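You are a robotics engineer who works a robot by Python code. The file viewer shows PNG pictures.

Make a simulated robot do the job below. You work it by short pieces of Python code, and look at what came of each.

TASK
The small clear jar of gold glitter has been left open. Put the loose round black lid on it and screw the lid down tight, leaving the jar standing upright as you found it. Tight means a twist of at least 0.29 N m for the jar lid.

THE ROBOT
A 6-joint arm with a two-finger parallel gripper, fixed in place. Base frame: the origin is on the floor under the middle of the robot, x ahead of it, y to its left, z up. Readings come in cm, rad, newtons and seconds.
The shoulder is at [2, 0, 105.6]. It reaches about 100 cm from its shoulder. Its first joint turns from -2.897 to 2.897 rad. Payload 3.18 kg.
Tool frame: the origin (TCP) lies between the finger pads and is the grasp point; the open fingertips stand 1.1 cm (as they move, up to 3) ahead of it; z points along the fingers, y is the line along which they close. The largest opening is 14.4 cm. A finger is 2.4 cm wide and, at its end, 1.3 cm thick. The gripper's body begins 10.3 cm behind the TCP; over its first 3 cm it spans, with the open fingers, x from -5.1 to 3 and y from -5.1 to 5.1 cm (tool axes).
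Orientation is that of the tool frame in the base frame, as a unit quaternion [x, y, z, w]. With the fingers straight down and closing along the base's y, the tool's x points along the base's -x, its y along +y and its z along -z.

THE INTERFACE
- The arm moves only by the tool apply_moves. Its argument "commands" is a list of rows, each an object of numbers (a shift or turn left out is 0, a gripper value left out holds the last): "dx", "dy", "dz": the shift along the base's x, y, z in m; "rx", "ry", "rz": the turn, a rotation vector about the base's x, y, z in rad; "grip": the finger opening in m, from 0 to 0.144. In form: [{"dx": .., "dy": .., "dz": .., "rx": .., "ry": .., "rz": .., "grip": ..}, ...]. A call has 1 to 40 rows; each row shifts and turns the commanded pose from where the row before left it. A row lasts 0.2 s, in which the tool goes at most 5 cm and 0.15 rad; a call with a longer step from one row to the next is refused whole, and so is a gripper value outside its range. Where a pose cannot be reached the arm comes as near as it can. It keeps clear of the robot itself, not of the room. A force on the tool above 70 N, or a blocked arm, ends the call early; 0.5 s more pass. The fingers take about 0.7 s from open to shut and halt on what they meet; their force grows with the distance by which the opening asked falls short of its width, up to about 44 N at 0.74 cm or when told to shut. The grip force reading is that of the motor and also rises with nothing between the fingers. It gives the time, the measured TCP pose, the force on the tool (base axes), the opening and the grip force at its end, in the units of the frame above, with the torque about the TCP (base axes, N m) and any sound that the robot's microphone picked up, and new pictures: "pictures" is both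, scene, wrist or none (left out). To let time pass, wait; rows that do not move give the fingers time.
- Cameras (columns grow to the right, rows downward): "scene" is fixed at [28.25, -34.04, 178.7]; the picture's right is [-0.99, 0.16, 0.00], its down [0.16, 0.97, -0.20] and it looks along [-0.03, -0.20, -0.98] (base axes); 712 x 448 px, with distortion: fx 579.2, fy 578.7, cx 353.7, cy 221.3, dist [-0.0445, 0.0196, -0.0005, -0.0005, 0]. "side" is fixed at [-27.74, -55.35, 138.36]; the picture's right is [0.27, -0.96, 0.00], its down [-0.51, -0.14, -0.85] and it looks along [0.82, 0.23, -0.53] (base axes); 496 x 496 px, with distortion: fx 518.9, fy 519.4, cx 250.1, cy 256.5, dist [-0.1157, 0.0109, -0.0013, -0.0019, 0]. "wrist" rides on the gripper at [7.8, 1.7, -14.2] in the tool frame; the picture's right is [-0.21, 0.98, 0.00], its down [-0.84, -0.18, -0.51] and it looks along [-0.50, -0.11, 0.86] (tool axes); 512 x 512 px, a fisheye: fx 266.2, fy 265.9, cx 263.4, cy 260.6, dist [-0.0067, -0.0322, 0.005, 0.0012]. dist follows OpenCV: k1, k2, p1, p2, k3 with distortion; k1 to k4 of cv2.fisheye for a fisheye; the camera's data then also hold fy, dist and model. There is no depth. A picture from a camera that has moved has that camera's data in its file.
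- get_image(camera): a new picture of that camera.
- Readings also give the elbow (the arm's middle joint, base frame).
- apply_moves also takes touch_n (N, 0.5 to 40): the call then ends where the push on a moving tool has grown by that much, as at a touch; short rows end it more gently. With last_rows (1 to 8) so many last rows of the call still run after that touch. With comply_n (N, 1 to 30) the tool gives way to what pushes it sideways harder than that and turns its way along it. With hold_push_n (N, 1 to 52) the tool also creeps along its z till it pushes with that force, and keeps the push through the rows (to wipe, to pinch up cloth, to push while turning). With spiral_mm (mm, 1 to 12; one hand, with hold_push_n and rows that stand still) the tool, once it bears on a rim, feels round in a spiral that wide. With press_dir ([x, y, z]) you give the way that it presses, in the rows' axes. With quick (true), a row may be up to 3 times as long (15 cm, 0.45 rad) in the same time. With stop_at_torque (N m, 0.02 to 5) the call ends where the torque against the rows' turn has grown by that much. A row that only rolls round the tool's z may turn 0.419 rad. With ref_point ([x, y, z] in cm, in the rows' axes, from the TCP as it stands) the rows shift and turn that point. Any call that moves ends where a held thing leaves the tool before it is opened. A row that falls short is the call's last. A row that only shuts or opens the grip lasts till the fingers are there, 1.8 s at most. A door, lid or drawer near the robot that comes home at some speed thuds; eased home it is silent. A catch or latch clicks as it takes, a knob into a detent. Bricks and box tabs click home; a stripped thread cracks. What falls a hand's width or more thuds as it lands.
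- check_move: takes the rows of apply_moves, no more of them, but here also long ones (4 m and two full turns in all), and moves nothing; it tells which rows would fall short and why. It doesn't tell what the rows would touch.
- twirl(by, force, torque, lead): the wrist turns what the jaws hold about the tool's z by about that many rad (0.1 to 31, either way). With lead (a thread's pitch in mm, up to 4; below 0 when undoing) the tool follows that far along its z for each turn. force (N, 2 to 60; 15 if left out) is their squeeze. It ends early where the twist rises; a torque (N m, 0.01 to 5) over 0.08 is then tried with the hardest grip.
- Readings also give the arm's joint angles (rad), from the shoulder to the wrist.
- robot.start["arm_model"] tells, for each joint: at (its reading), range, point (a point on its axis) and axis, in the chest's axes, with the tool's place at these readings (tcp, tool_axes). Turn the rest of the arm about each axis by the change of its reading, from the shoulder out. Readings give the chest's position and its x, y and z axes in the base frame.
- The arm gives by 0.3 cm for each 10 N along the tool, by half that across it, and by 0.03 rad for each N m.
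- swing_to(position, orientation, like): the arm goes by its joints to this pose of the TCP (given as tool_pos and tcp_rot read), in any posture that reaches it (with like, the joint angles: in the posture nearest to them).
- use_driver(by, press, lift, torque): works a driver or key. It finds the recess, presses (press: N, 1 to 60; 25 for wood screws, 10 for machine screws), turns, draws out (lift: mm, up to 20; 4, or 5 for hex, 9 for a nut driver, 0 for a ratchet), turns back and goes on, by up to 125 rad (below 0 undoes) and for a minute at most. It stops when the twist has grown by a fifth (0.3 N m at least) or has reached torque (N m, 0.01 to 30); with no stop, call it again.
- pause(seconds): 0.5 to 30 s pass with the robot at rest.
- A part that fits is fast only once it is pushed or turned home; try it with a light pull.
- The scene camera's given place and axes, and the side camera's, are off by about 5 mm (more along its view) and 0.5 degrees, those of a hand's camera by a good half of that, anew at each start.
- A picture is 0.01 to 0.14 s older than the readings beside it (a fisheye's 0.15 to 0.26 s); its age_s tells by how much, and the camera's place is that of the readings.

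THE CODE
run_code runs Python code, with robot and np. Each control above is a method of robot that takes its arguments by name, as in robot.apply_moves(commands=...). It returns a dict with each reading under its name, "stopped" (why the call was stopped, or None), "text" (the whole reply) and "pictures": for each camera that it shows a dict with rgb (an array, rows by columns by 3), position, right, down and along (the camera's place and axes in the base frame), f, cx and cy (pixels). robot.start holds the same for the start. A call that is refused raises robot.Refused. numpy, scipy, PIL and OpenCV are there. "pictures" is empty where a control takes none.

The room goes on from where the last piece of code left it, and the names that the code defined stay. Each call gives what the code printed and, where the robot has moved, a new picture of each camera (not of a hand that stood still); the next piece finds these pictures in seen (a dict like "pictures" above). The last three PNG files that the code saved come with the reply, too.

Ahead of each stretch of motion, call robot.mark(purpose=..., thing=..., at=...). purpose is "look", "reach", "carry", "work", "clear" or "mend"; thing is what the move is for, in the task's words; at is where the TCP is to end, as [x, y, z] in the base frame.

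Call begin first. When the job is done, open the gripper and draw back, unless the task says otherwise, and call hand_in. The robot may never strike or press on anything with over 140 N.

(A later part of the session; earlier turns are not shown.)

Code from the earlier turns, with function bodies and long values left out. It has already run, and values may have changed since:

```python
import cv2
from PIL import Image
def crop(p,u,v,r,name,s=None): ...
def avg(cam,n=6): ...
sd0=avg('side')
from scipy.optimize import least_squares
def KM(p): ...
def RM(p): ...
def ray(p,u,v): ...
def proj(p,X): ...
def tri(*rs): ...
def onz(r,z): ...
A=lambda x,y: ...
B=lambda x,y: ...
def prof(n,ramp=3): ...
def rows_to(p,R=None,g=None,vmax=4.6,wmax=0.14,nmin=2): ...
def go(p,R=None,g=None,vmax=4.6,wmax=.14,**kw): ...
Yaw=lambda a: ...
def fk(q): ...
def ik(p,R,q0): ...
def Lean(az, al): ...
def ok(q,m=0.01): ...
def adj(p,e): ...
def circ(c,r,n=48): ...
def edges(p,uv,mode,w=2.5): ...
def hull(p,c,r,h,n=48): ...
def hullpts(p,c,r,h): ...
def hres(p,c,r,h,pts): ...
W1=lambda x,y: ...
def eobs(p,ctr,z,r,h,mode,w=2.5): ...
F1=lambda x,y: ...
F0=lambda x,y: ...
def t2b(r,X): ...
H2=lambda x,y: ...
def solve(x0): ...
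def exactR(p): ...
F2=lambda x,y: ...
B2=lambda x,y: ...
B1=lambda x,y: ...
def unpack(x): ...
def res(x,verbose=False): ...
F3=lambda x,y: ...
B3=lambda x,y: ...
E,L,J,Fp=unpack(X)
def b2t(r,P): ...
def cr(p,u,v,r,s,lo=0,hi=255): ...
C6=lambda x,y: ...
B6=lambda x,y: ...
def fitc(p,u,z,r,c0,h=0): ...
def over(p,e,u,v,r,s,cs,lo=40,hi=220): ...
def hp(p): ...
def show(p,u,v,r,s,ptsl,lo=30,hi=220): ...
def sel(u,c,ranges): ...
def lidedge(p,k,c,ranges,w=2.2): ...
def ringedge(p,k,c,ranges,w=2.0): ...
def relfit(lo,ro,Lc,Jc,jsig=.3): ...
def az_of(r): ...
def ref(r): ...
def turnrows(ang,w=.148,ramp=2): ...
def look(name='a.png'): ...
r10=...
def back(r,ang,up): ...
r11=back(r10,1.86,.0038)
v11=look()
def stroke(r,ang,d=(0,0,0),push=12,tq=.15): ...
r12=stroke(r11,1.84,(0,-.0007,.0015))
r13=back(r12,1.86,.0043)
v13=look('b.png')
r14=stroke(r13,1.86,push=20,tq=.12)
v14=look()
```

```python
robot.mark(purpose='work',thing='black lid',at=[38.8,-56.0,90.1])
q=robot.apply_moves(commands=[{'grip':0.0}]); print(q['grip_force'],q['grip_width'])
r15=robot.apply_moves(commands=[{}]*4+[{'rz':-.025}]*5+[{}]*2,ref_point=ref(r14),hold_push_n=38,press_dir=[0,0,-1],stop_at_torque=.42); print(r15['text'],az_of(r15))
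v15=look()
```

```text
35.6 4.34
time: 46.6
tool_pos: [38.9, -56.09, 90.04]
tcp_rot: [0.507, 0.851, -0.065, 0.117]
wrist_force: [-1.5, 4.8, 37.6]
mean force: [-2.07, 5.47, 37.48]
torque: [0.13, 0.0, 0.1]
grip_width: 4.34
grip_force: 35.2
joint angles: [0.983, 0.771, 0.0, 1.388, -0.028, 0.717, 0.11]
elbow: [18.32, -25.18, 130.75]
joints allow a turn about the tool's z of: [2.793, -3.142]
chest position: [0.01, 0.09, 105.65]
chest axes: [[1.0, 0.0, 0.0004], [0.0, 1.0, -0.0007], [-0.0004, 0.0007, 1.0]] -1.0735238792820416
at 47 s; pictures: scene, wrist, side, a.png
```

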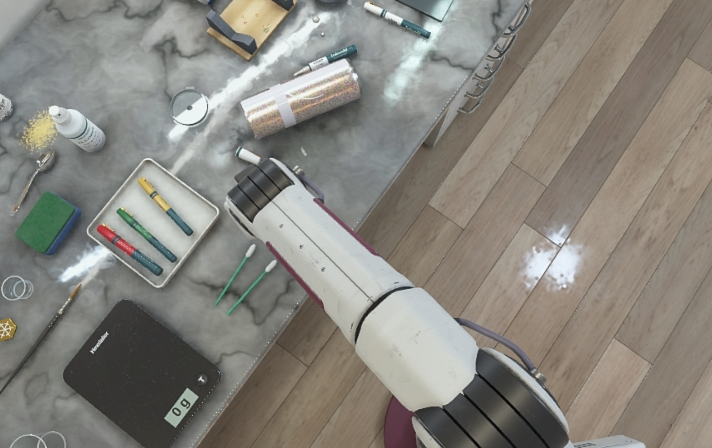

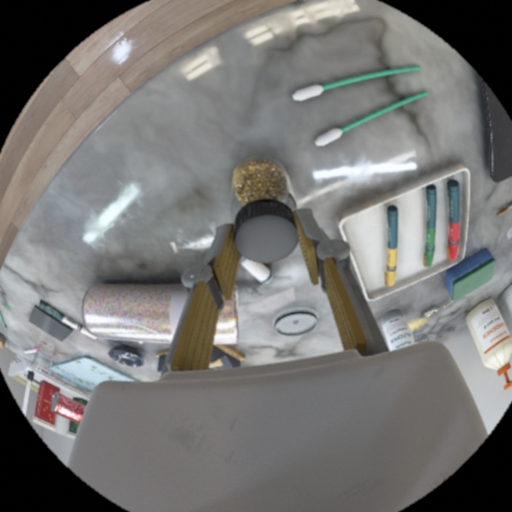

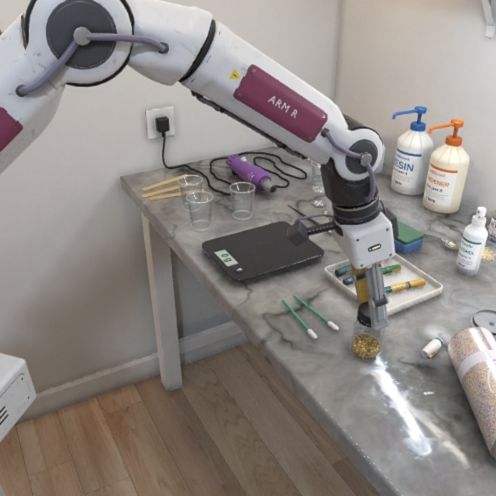

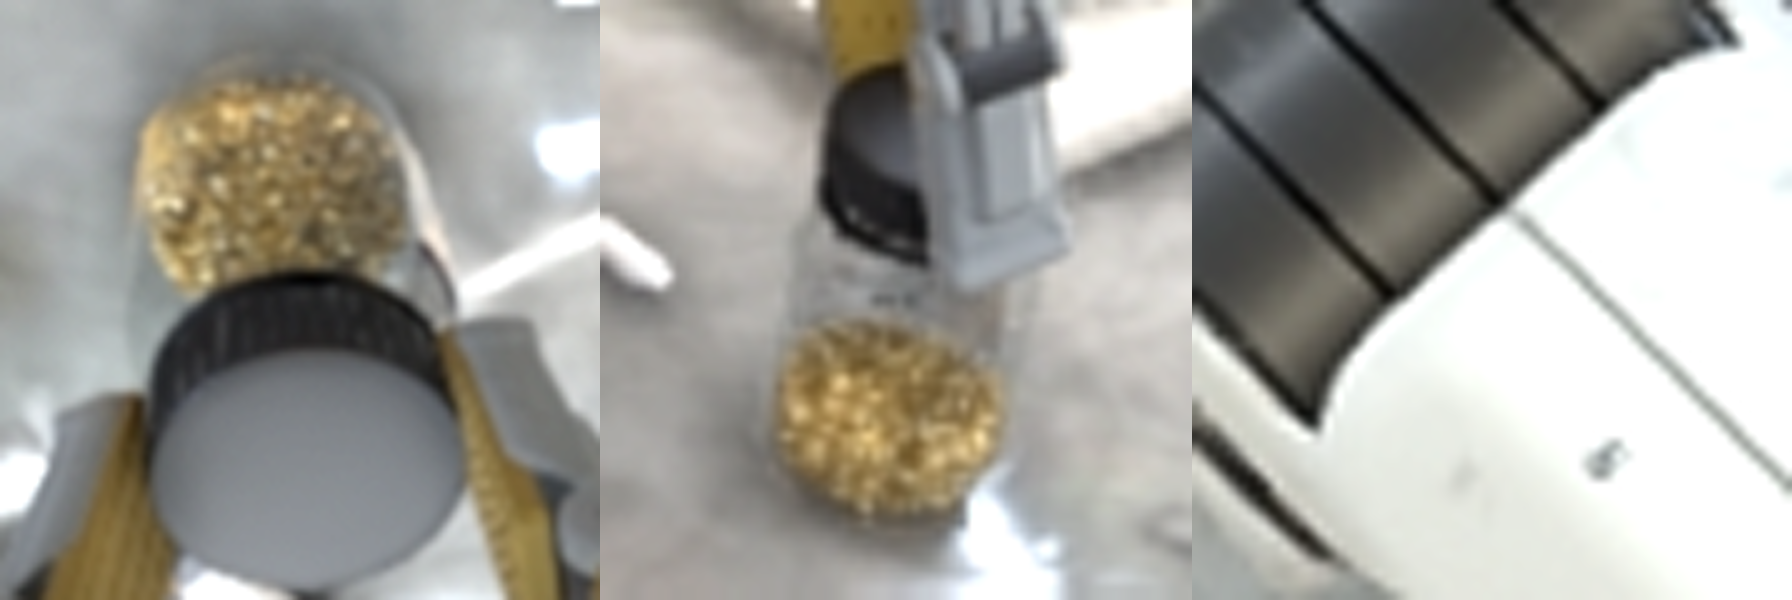

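```python
print(robot.get_image(camera='side')['text'])
def unwrap(p,c,R,z0,z1,a0,a1):
    a=np.arange(a0,a1,.005); z=np.linspace(z1,z0,120)
    Aa,Z=np.meshgrid(a,z); P=np.c_[c[0]+R*np.cos(Aa.ravel()),c[1]+R*np.sin(Aa.ravel()),Z.ravel()]
    u=proj(p,P).reshape(len(z),len(a),2).astype(np.float32)
    return cv2.remap(p['rgb'],u[...,0],u[...,1],cv2.INTER_CUBIC)
Image.fromarray(np.hstack([cr(v[1],367,335,26,9,40,200) for v in (v11,v13,v14,v15)])).save('a.png')
Image.fromarray(np.hstack([cr(v[0],267,205,50,8,10,220) for v in (v14,v15)])).save('b.png')
```

```text
taken
at 47 s; pictures: a.png, b.png
```

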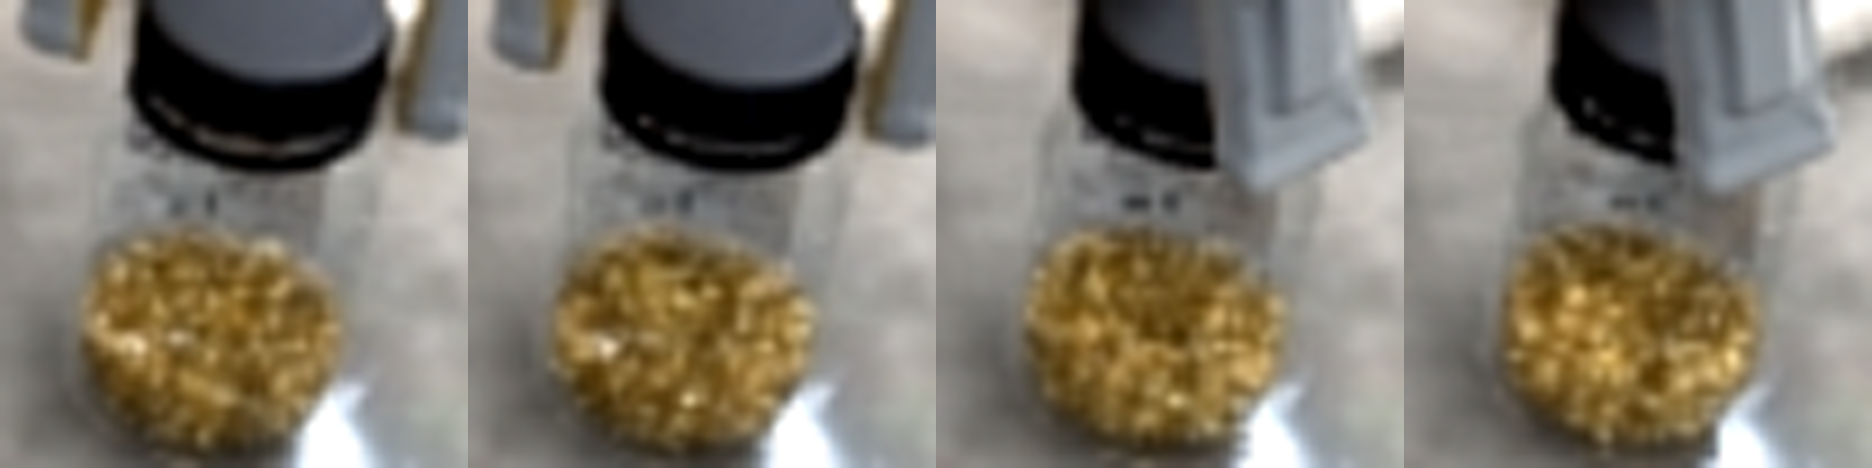

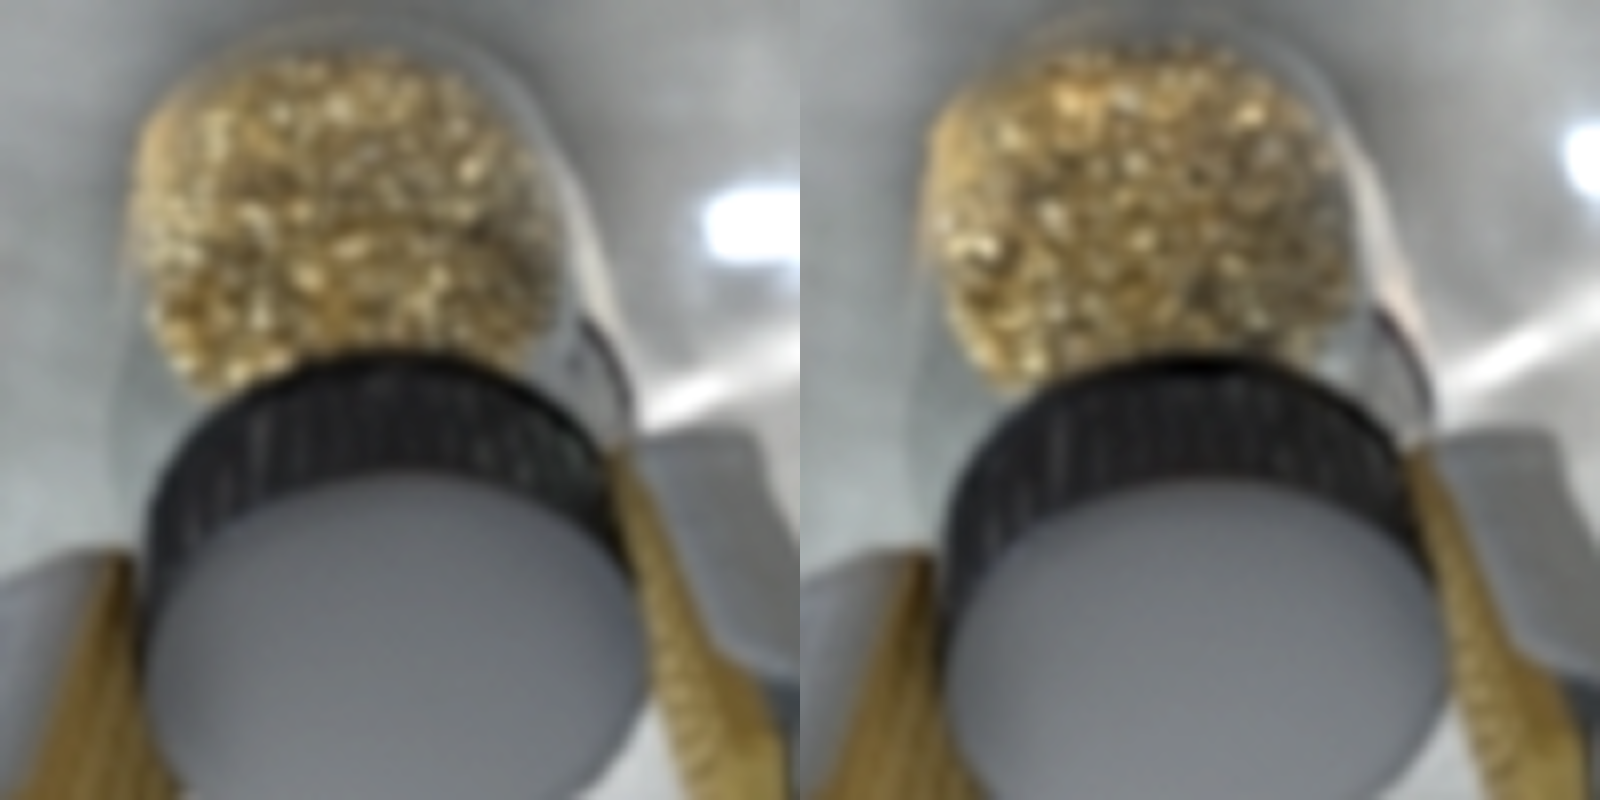

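```python
robot.mark(purpose='work',thing='black lid',at=[38.85,-56.0,90.0])
r16=robot.apply_moves(commands=[{'dx':-.0003,'dy':.0007}]*2+[{}]*3,hold_push_n=50,press_dir=[0,0,-1]); print(r16['text'],az_of(r16))
v16=look()
```

```text
time: 47.8
tool_pos: [38.88, -56.1, 90.02]
tcp_rot: [0.509, 0.85, -0.068, 0.121]
wrist_force: [-0.5, 5.1, 50.4]
mean force: [-0.85, 5.13, 48.7]
torque: [0.02, -0.08, -0.03]
grip_width: 4.34
grip_force: 35.4
joint angles: [0.983, 0.766, 0.0, 1.401, -0.028, 0.698, 0.115]
elbow: [18.86, -24.79, 131.58]
joints allow a turn about the tool's z of: [2.793, -3.142]
chest position: [0.0, 0.11, 105.65]
chest axes: [[1.0, 0.0, 0.0005], [0.0, 1.0, -0.0008], [-0.0005, 0.0008, 1.0]] -1.0780476312707457
at 48 s; pictures: scene, wrist, side, a.png
```

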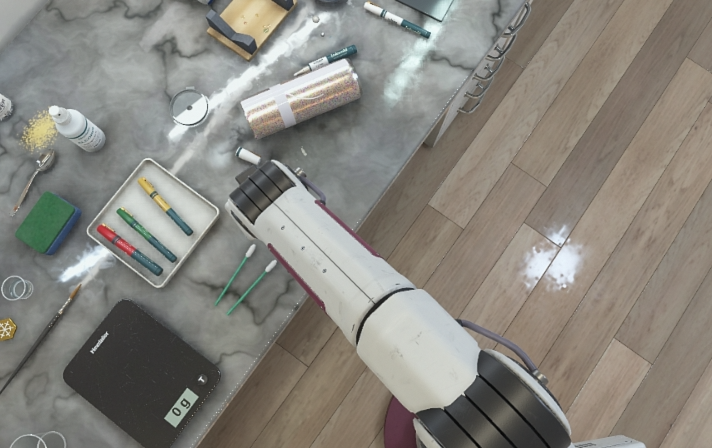

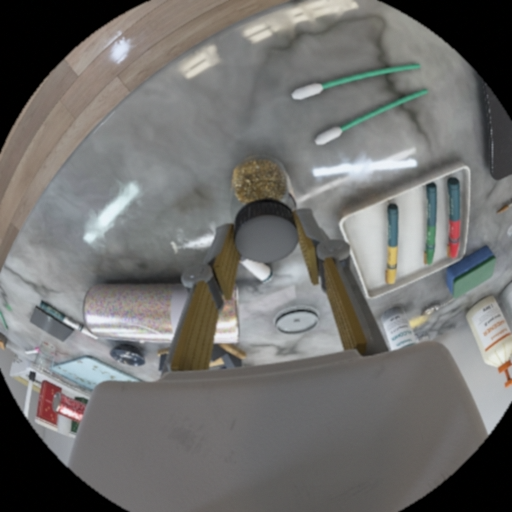

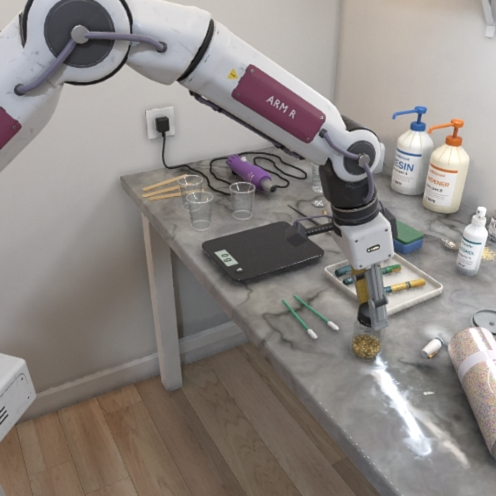

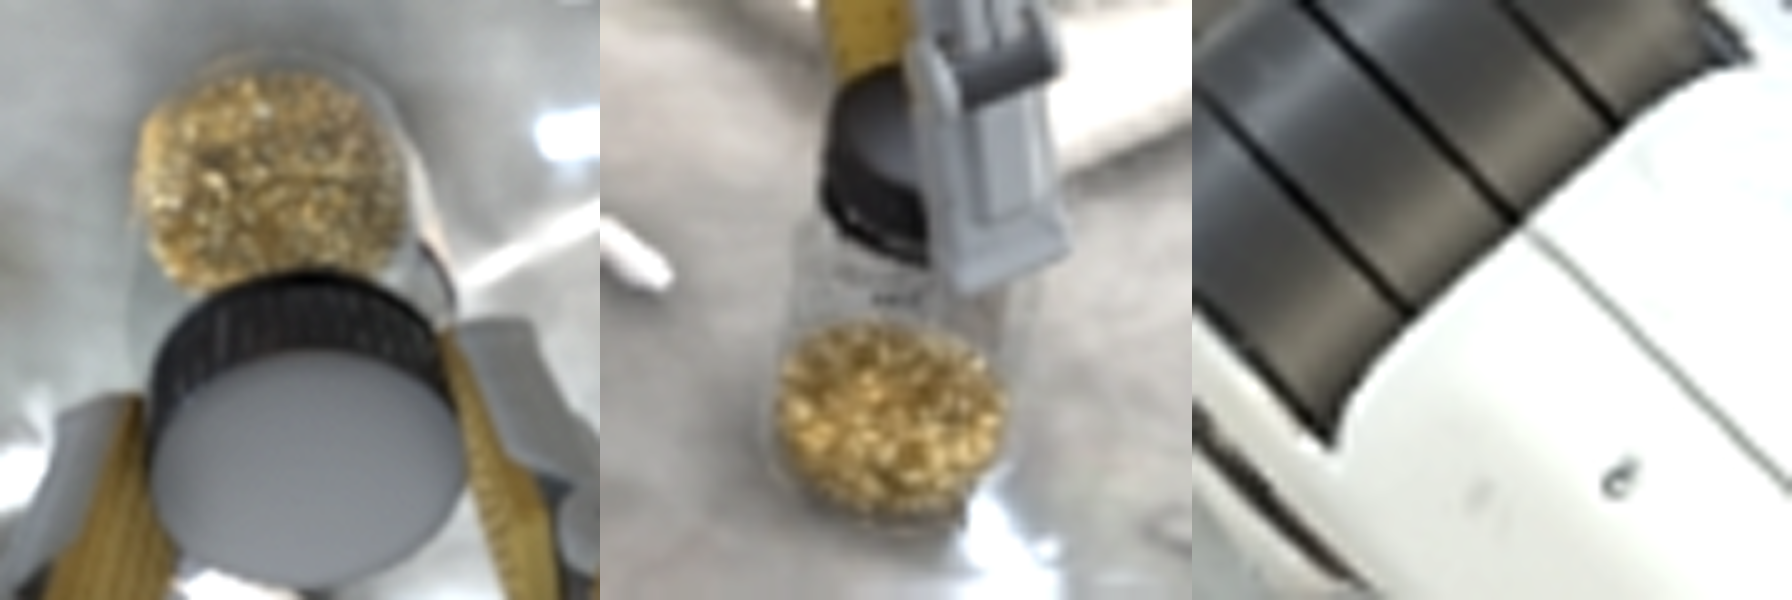

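```python
robot.mark(purpose='work',thing='black lid',at=[38.9,-56.05,90.0])
r17=robot.apply_moves(commands=[{'rz':-.04,'dy':.0006}]*2+[{'rz':-.04}]*2,ref_point=ref(r16),hold_push_n=52,press_dir=[0,0,-1],stop_at_torque=.38); print(r17['text'],az_of(r17))
v17=look()
Image.fromarray(np.hstack([cr(v[0],267,205,50,8,10,220) for v in (v16,v17)])).save('b.png')
```

```text
time: 49.8
tool_pos: [39.07, -56.16, 89.95]
tcp_rot: [0.569, 0.809, -0.082, 0.119]
wrist_force: [-1.9, 2.0, 52.6]
torque: [-0.28, 0.1, 0.25]
grip_width: 4.34
grip_force: 35.8
joint angles: [0.958, 0.768, 0.0, 1.403, -0.115, 0.696, 0.346]
elbow: [19.39, -24.62, 131.33]
joints allow a turn about the tool's z of: [2.618, -3.316]
chest position: [0.0, 0.1, 105.65]
chest axes: [[1.0, 0.0, 0.0006], [0.0, 1.0, -0.0008], [-0.0006, 0.0008, 1.0]] -1.225523147135668
at 50 s; pictures: scene, wrist, side, a.png, b.png
```

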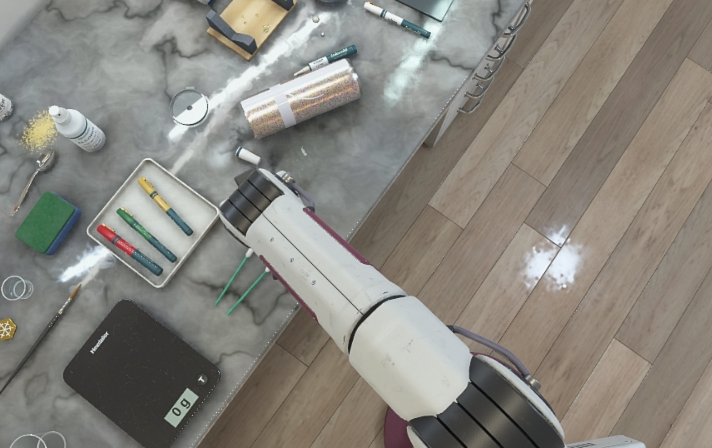

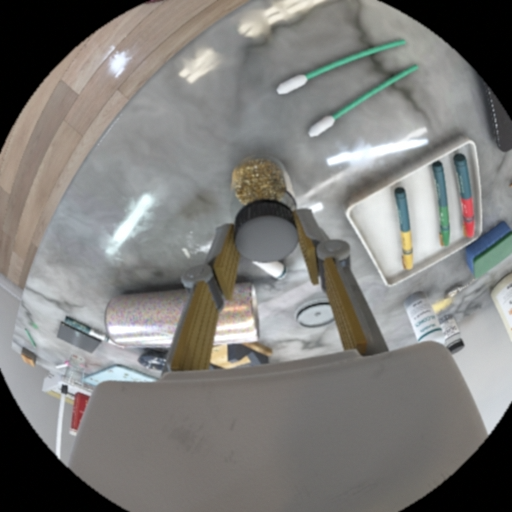

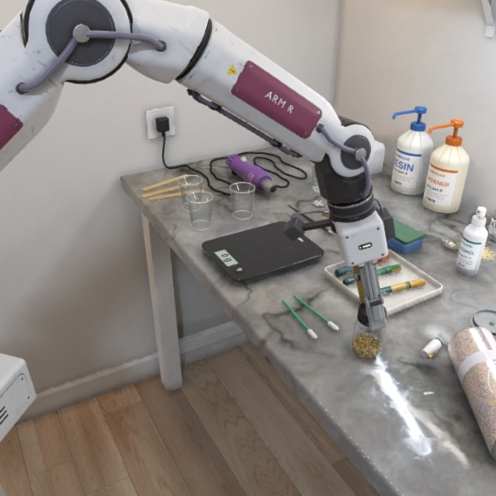

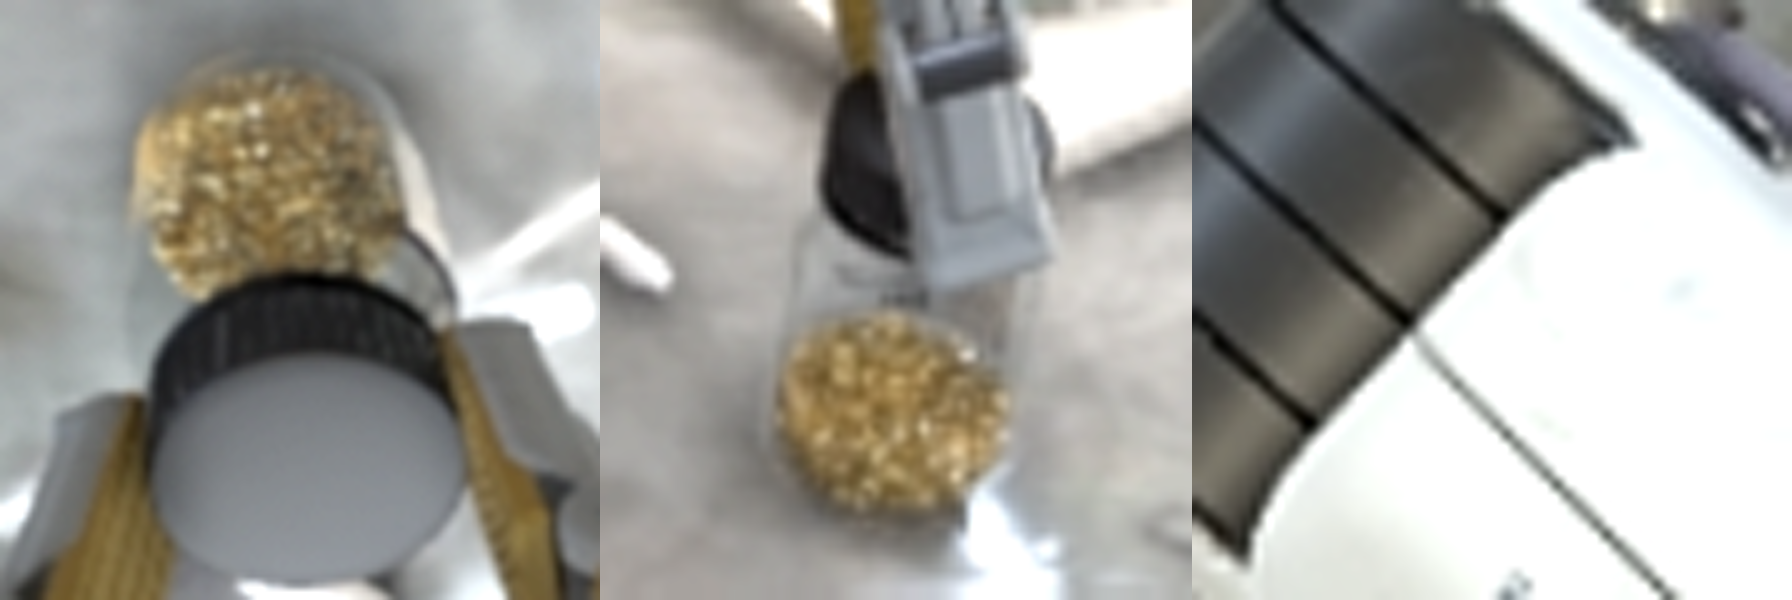

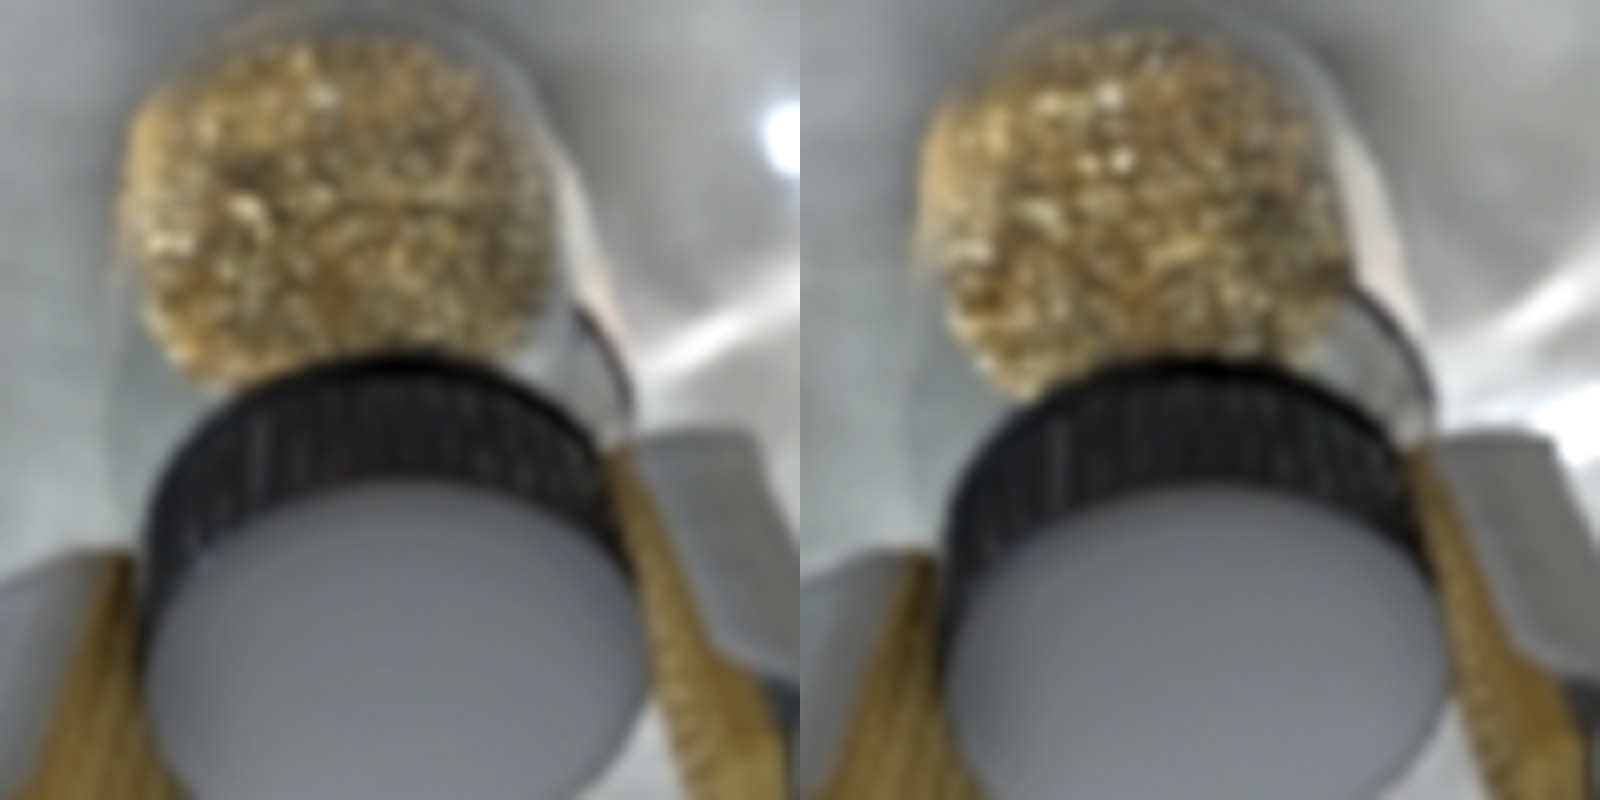

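```python
robot.mark(purpose='work',thing='black lid',at=[39.1,-56.15,89.95])
r18=robot.apply_moves(commands=[{'rz':-.045}]*3,ref_point=ref(r17),hold_push_n=52,press_dir=[0,0,-1],stop_at_torque=.3); print(r18['text'],az_of(r18))
v18=look()
Image.fromarray(np.hstack([cr(v[0],267,205,50,8,10,220) for v in (v17,v18)])).save('b.png')
```

```text
time: 51.1
tool_pos: [39.16, -56.15, 89.99]
tcp_rot: [0.624, 0.767, -0.089, 0.115]
wrist_force: [-1.7, 1.1, 52.3]
torque: [-0.25, 0.07, 0.25]
grip_width: 4.34
grip_force: 35.4
joint angles: [0.942, 0.775, 0.0, 1.389, -0.169, 0.716, 0.536]
elbow: [19.95, -24.41, 131.18]
joints allow a turn about the tool's z of: [2.443, -3.491]
chest position: [0.0, 0.11, 105.65]
chest axes: [[1.0, 0.0, 0.0005], [0.0, 1.0, -0.0008], [-0.0005, 0.0008, 1.0]] -1.3648790788205853
at 51 s; pictures: scene, wrist, side, a.png, b.png
```

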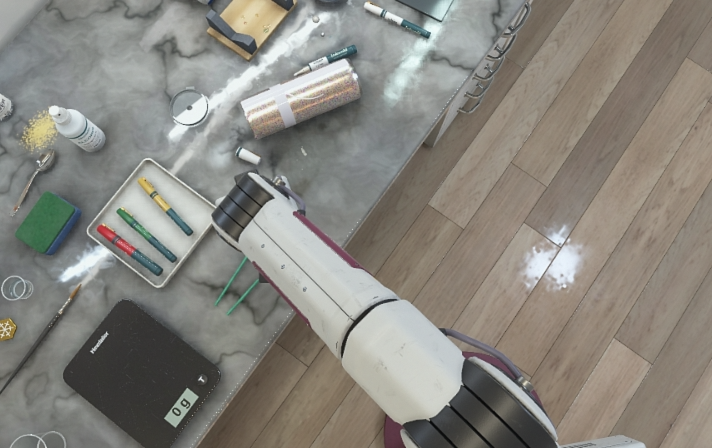

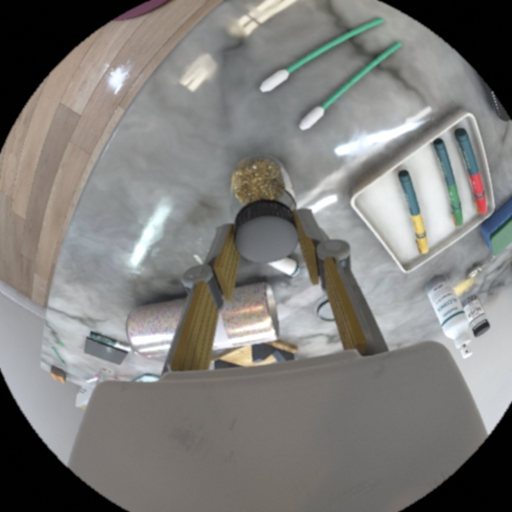

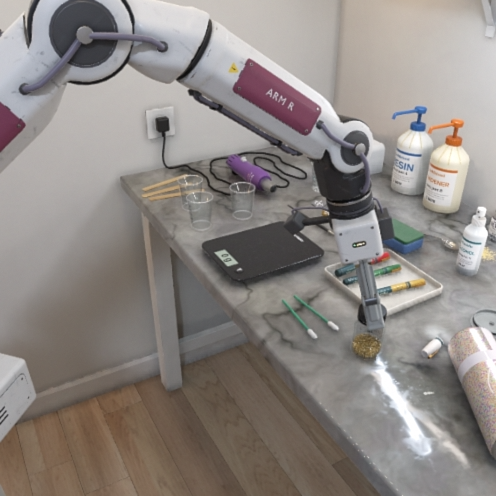

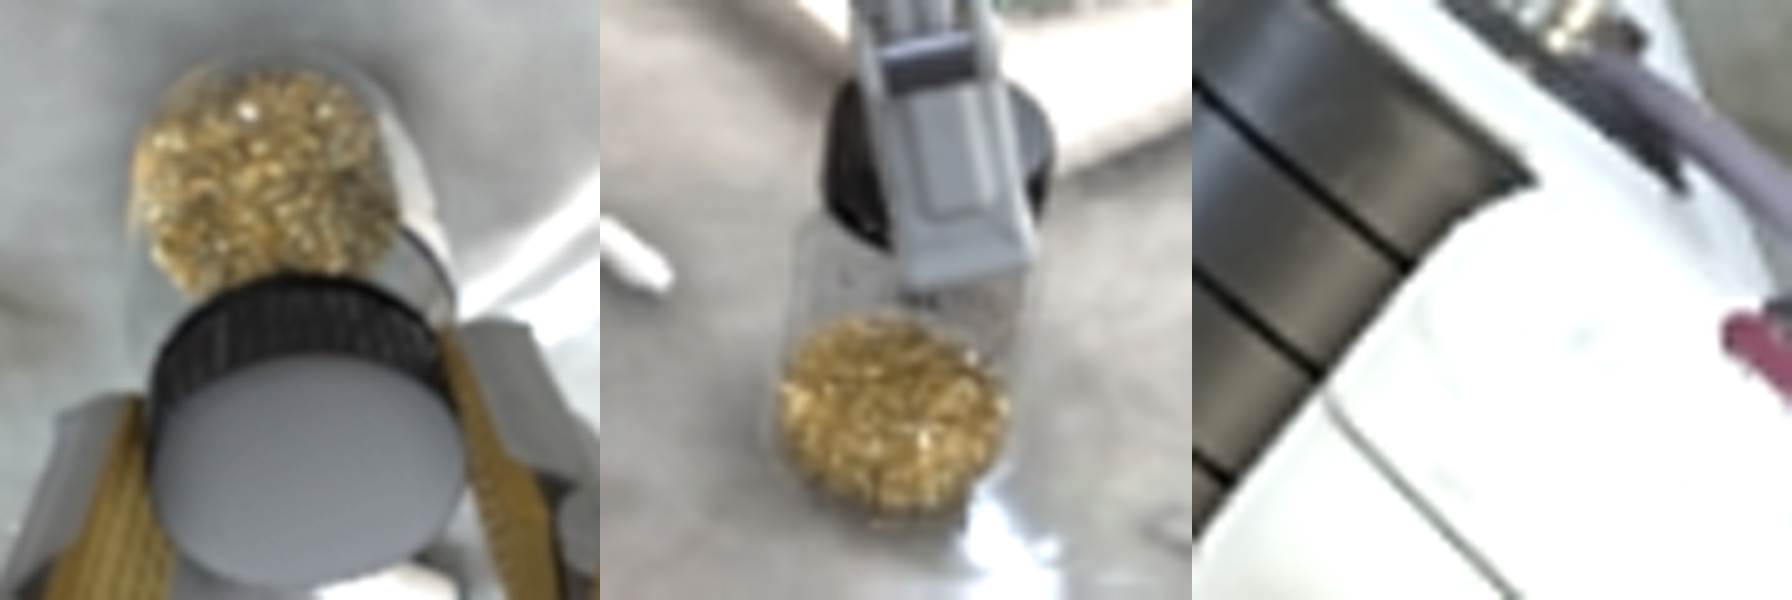

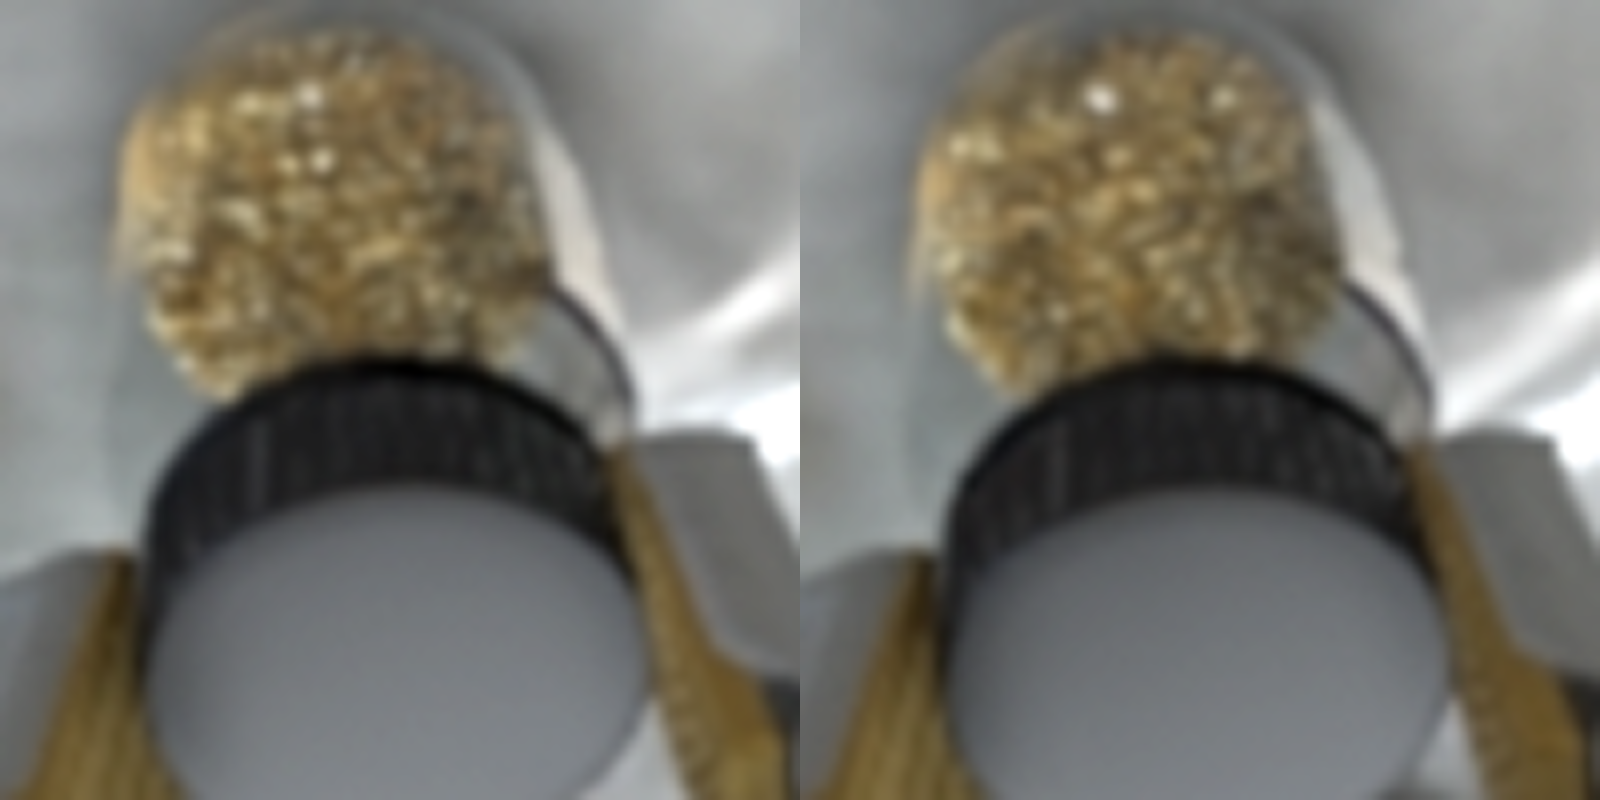

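```python
robot.mark(purpose='work',thing='black lid',at=[39.15,-56.15,89.9])
r19=robot.apply_moves(commands=[{'dz':-.0013,'dy':.0002,'dx':-.0002}]*3); print(r19['text'],az_of(r19))
v19=look()
```

```text
time: 51.8
tool_pos: [39.17, -56.15, 89.97]
tcp_rot: [0.627, 0.765, -0.089, 0.116]
wrist_force: [-0.6, 1.5, 57.8]
torque: [-0.3, 0.02, 0.0]
grip_width: 4.34
grip_force: 35.5
joint angles: [0.942, 0.775, 0.0, 1.393, -0.175, 0.71, 0.55]
elbow: [19.95, -24.41, 131.18]
joints allow a turn about the tool's z of: [2.443, -3.491]
chest position: [-0.01, 0.11, 105.65]
chest axes: [[1.0, 0.0, 0.0006], [0.0, 1.0, -0.0009], [-0.0006, 0.0009, 1.0]] -1.3717927002511883
at 52 s; pictures: scene, wrist, side, a.png
```

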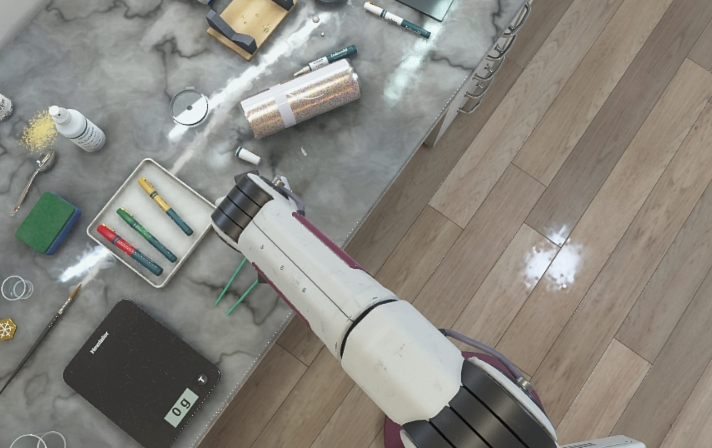

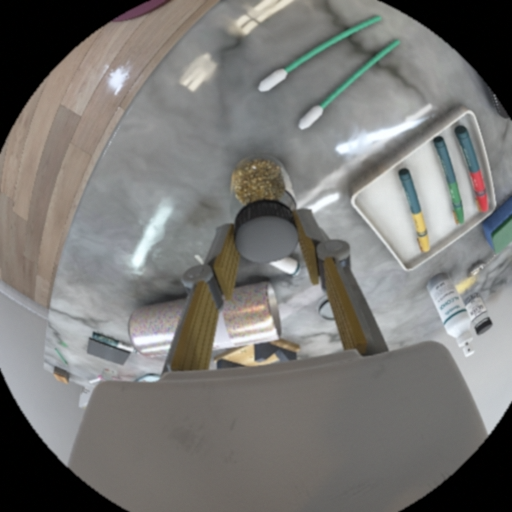

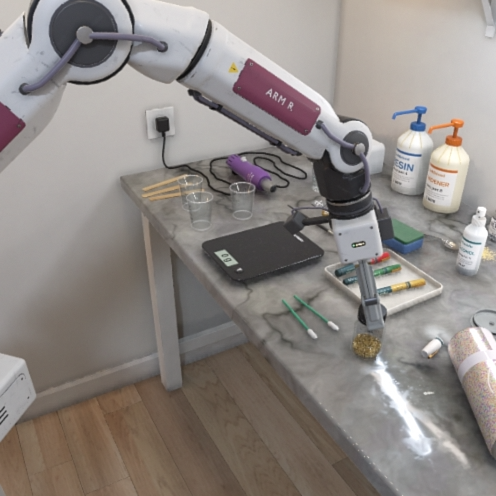

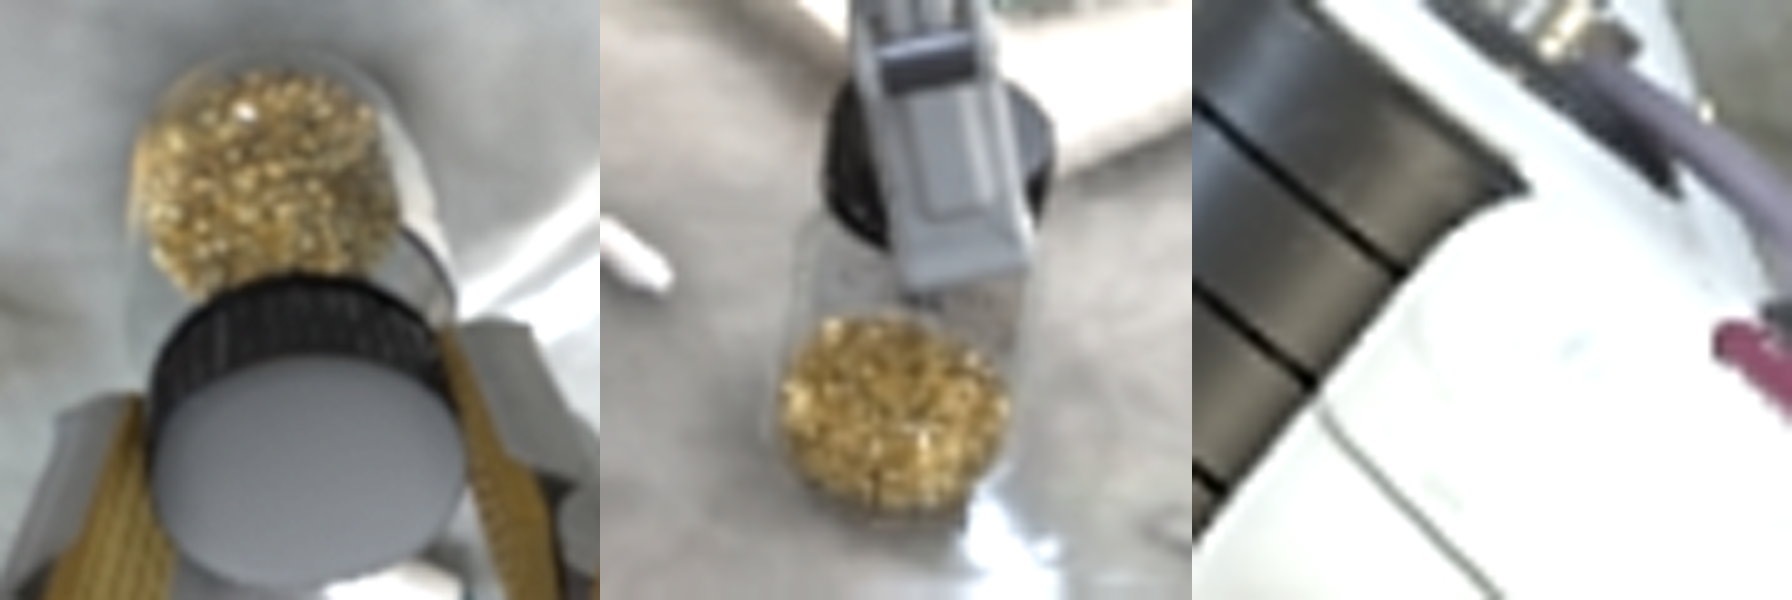

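```python
robot.mark(purpose='work',thing='black lid',at=[39.2,-56.15,89.9])
r20=robot.apply_moves(commands=[{'dz':-.0015},{'dz':-.0015,'rz':-.02}]+[{'rz':-.04}]*3,ref_point=ref(r19),stop_at_torque=.36); print(r20['text'],az_of(r20))
v20=look()
Image.fromarray(np.hstack([cr(v[0],267,205,50,8,10,220) for v in (v19,v20)])).save('b.png')
```

```text
time: 53.5
tool_pos: [39.15, -56.18, 89.57]
tcp_rot: [0.664, 0.733, -0.093, 0.111]
wrist_force: [-1.2, 1.3, 4.9]
torque: [0.03, 0.03, 0.0]
grip_width: 4.26
grip_force: 34.5
joint angles: [0.93, 0.787, 0.0, 1.375, -0.209, 0.733, 0.681]
elbow: [19.96, -24.39, 130.72]
joints allow a turn about the tool's z of: [2.269, -3.665]
chest position: [0.05, 0.04, 105.65]
chest axes: [[1.0, 0.0, 0.0001], [0.0, 1.0, -0.0001], [-0.0001, 0.0001, 1.0]]
stopped in row 5: the torque grew by the amount asked; the commanded pose is now the measured one -1.4704723458443931
at 53 s; pictures: scene, wrist, side, a.png, b.png
```

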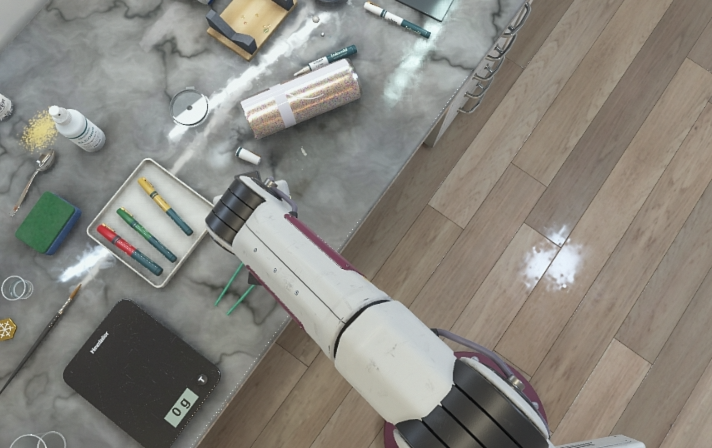

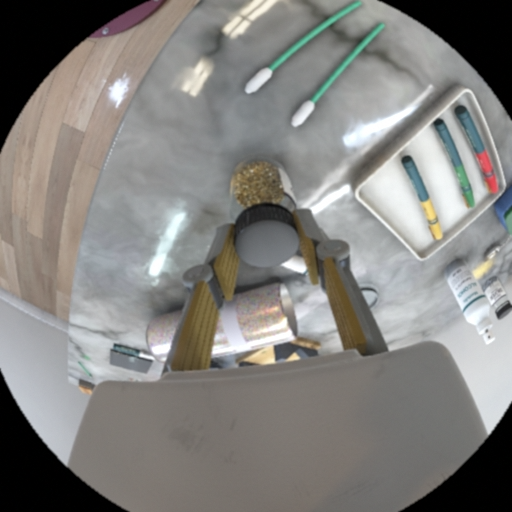

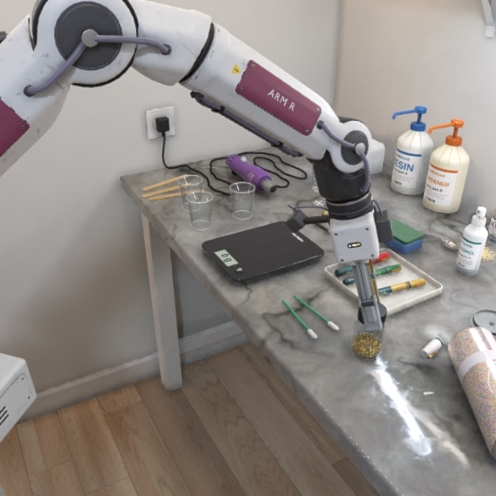

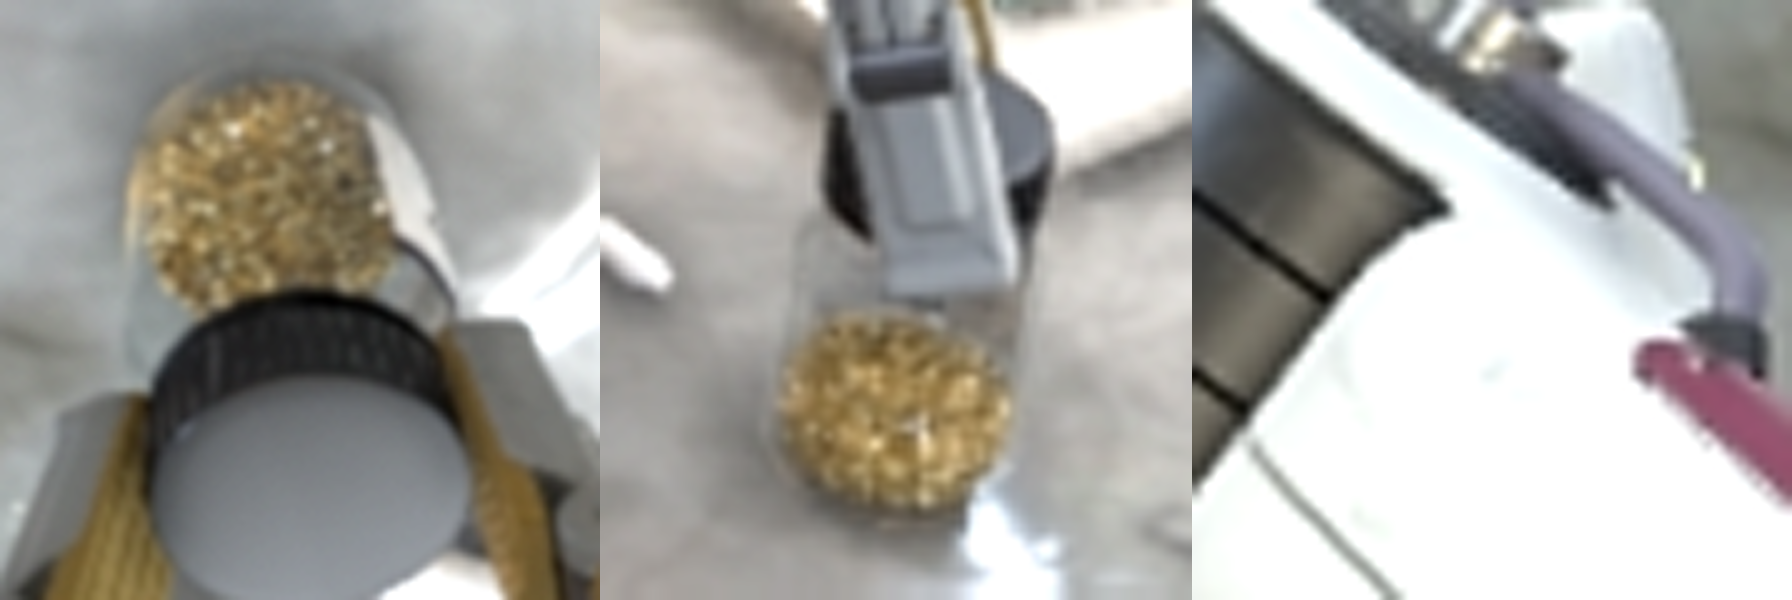

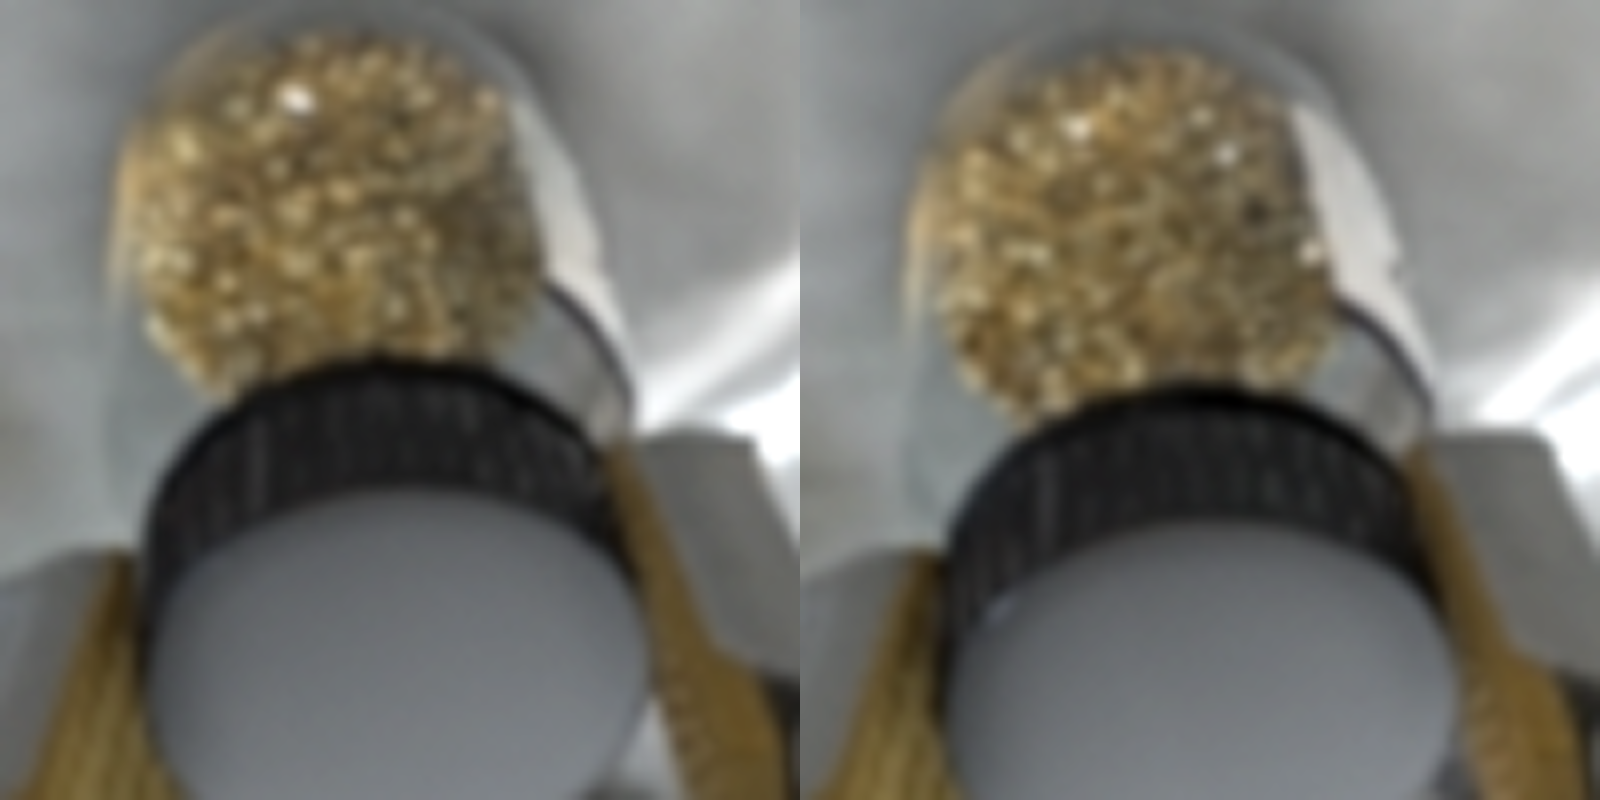

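```python
def lidfit(v,r):
    p=adj(v[0],E['wr']); 
    # start from the picture: lid top centre on the plane of the lid's top
    best=None
    g=v[0]['rgb'].astype(float).mean(2)
    col=g[195:225,262:270].mean(1); vt=195+np.argmax(np.gradient(col)[12:])+12
    c=onz(ray(p,266.5,vt+23.5),88.5)
    for it in range(3):
        h=proj(p,circ(c,2.13,120)); u=sel(h,h.mean(0),[(205,335)])
        q={'rgb':255-v[0]['rgb']}; e1=sel(edges(q,h,'edge',2.5),h.mean(0),[(205,335)])
        s=least_squares(lambda x:hres(p,np.r_[x,88.5],2.13,0,e1),c[:2],loss='soft_l1',f_scale=.3); c=np.r_[s.x,88.5]
    return p,c
rowsim=[];rows2=[]
for n,v,r in [(14,v14,r14),(15,v15,r15),(16,v16,r16),(17,v17,r17),(18,v18,r18),(19,v19,r19),(20,v20,r20)]:
    p,c=lidfit(v,r); a=az_of(r)
    im=unwrap(p,c,2.45,82,86,.2,1.8); rowsim.append(im)
    im2=unwrap(p,c,2.18,87.3,88.4,a+np.pi-1.4,a+np.pi+1.1)[:,:495]; rows2.append(np.clip((im2.astype(float)-15)*4,0,255).astype(np.uint8))
    print(n,round(a,3),c)
Image.fromarray(np.hstack([np.vstack(rowsim),np.vstack(rows2)])).resize((1630,1260),Image.BICUBIC).save('a.png')
Jc=np.r_[38.8,-56.05,J[2]]
cs=[(J[:3]+[0,0,dz],2.45,col) for dz,col in [(-.3,(255,0,0)),(-1.2,(0,255,0))]]
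Image.fromarray(np.hstack([over(sd0,E['sd'],367,335,26,15,cs,100,180),cr(v13[1],367,335,26,15,100,200)])).save('b.png')
```

```text
14 -0.955 [ 39.258 -56.538  88.5  ]
15 -1.074 [ 39.366 -56.81   88.5  ]
16 -1.078 [ 39.338 -56.916  88.5  ]
17 -1.226 [ 39.366 -56.837  88.5  ]
18 -1.365 [ 39.362 -56.967  88.5  ]
19 -1.372 [ 39.452 -56.938  88.5  ]
20 -1.47 [ 39.477 -56.874  88.5  ]
at 53 s; pictures: a.png, b.png
```

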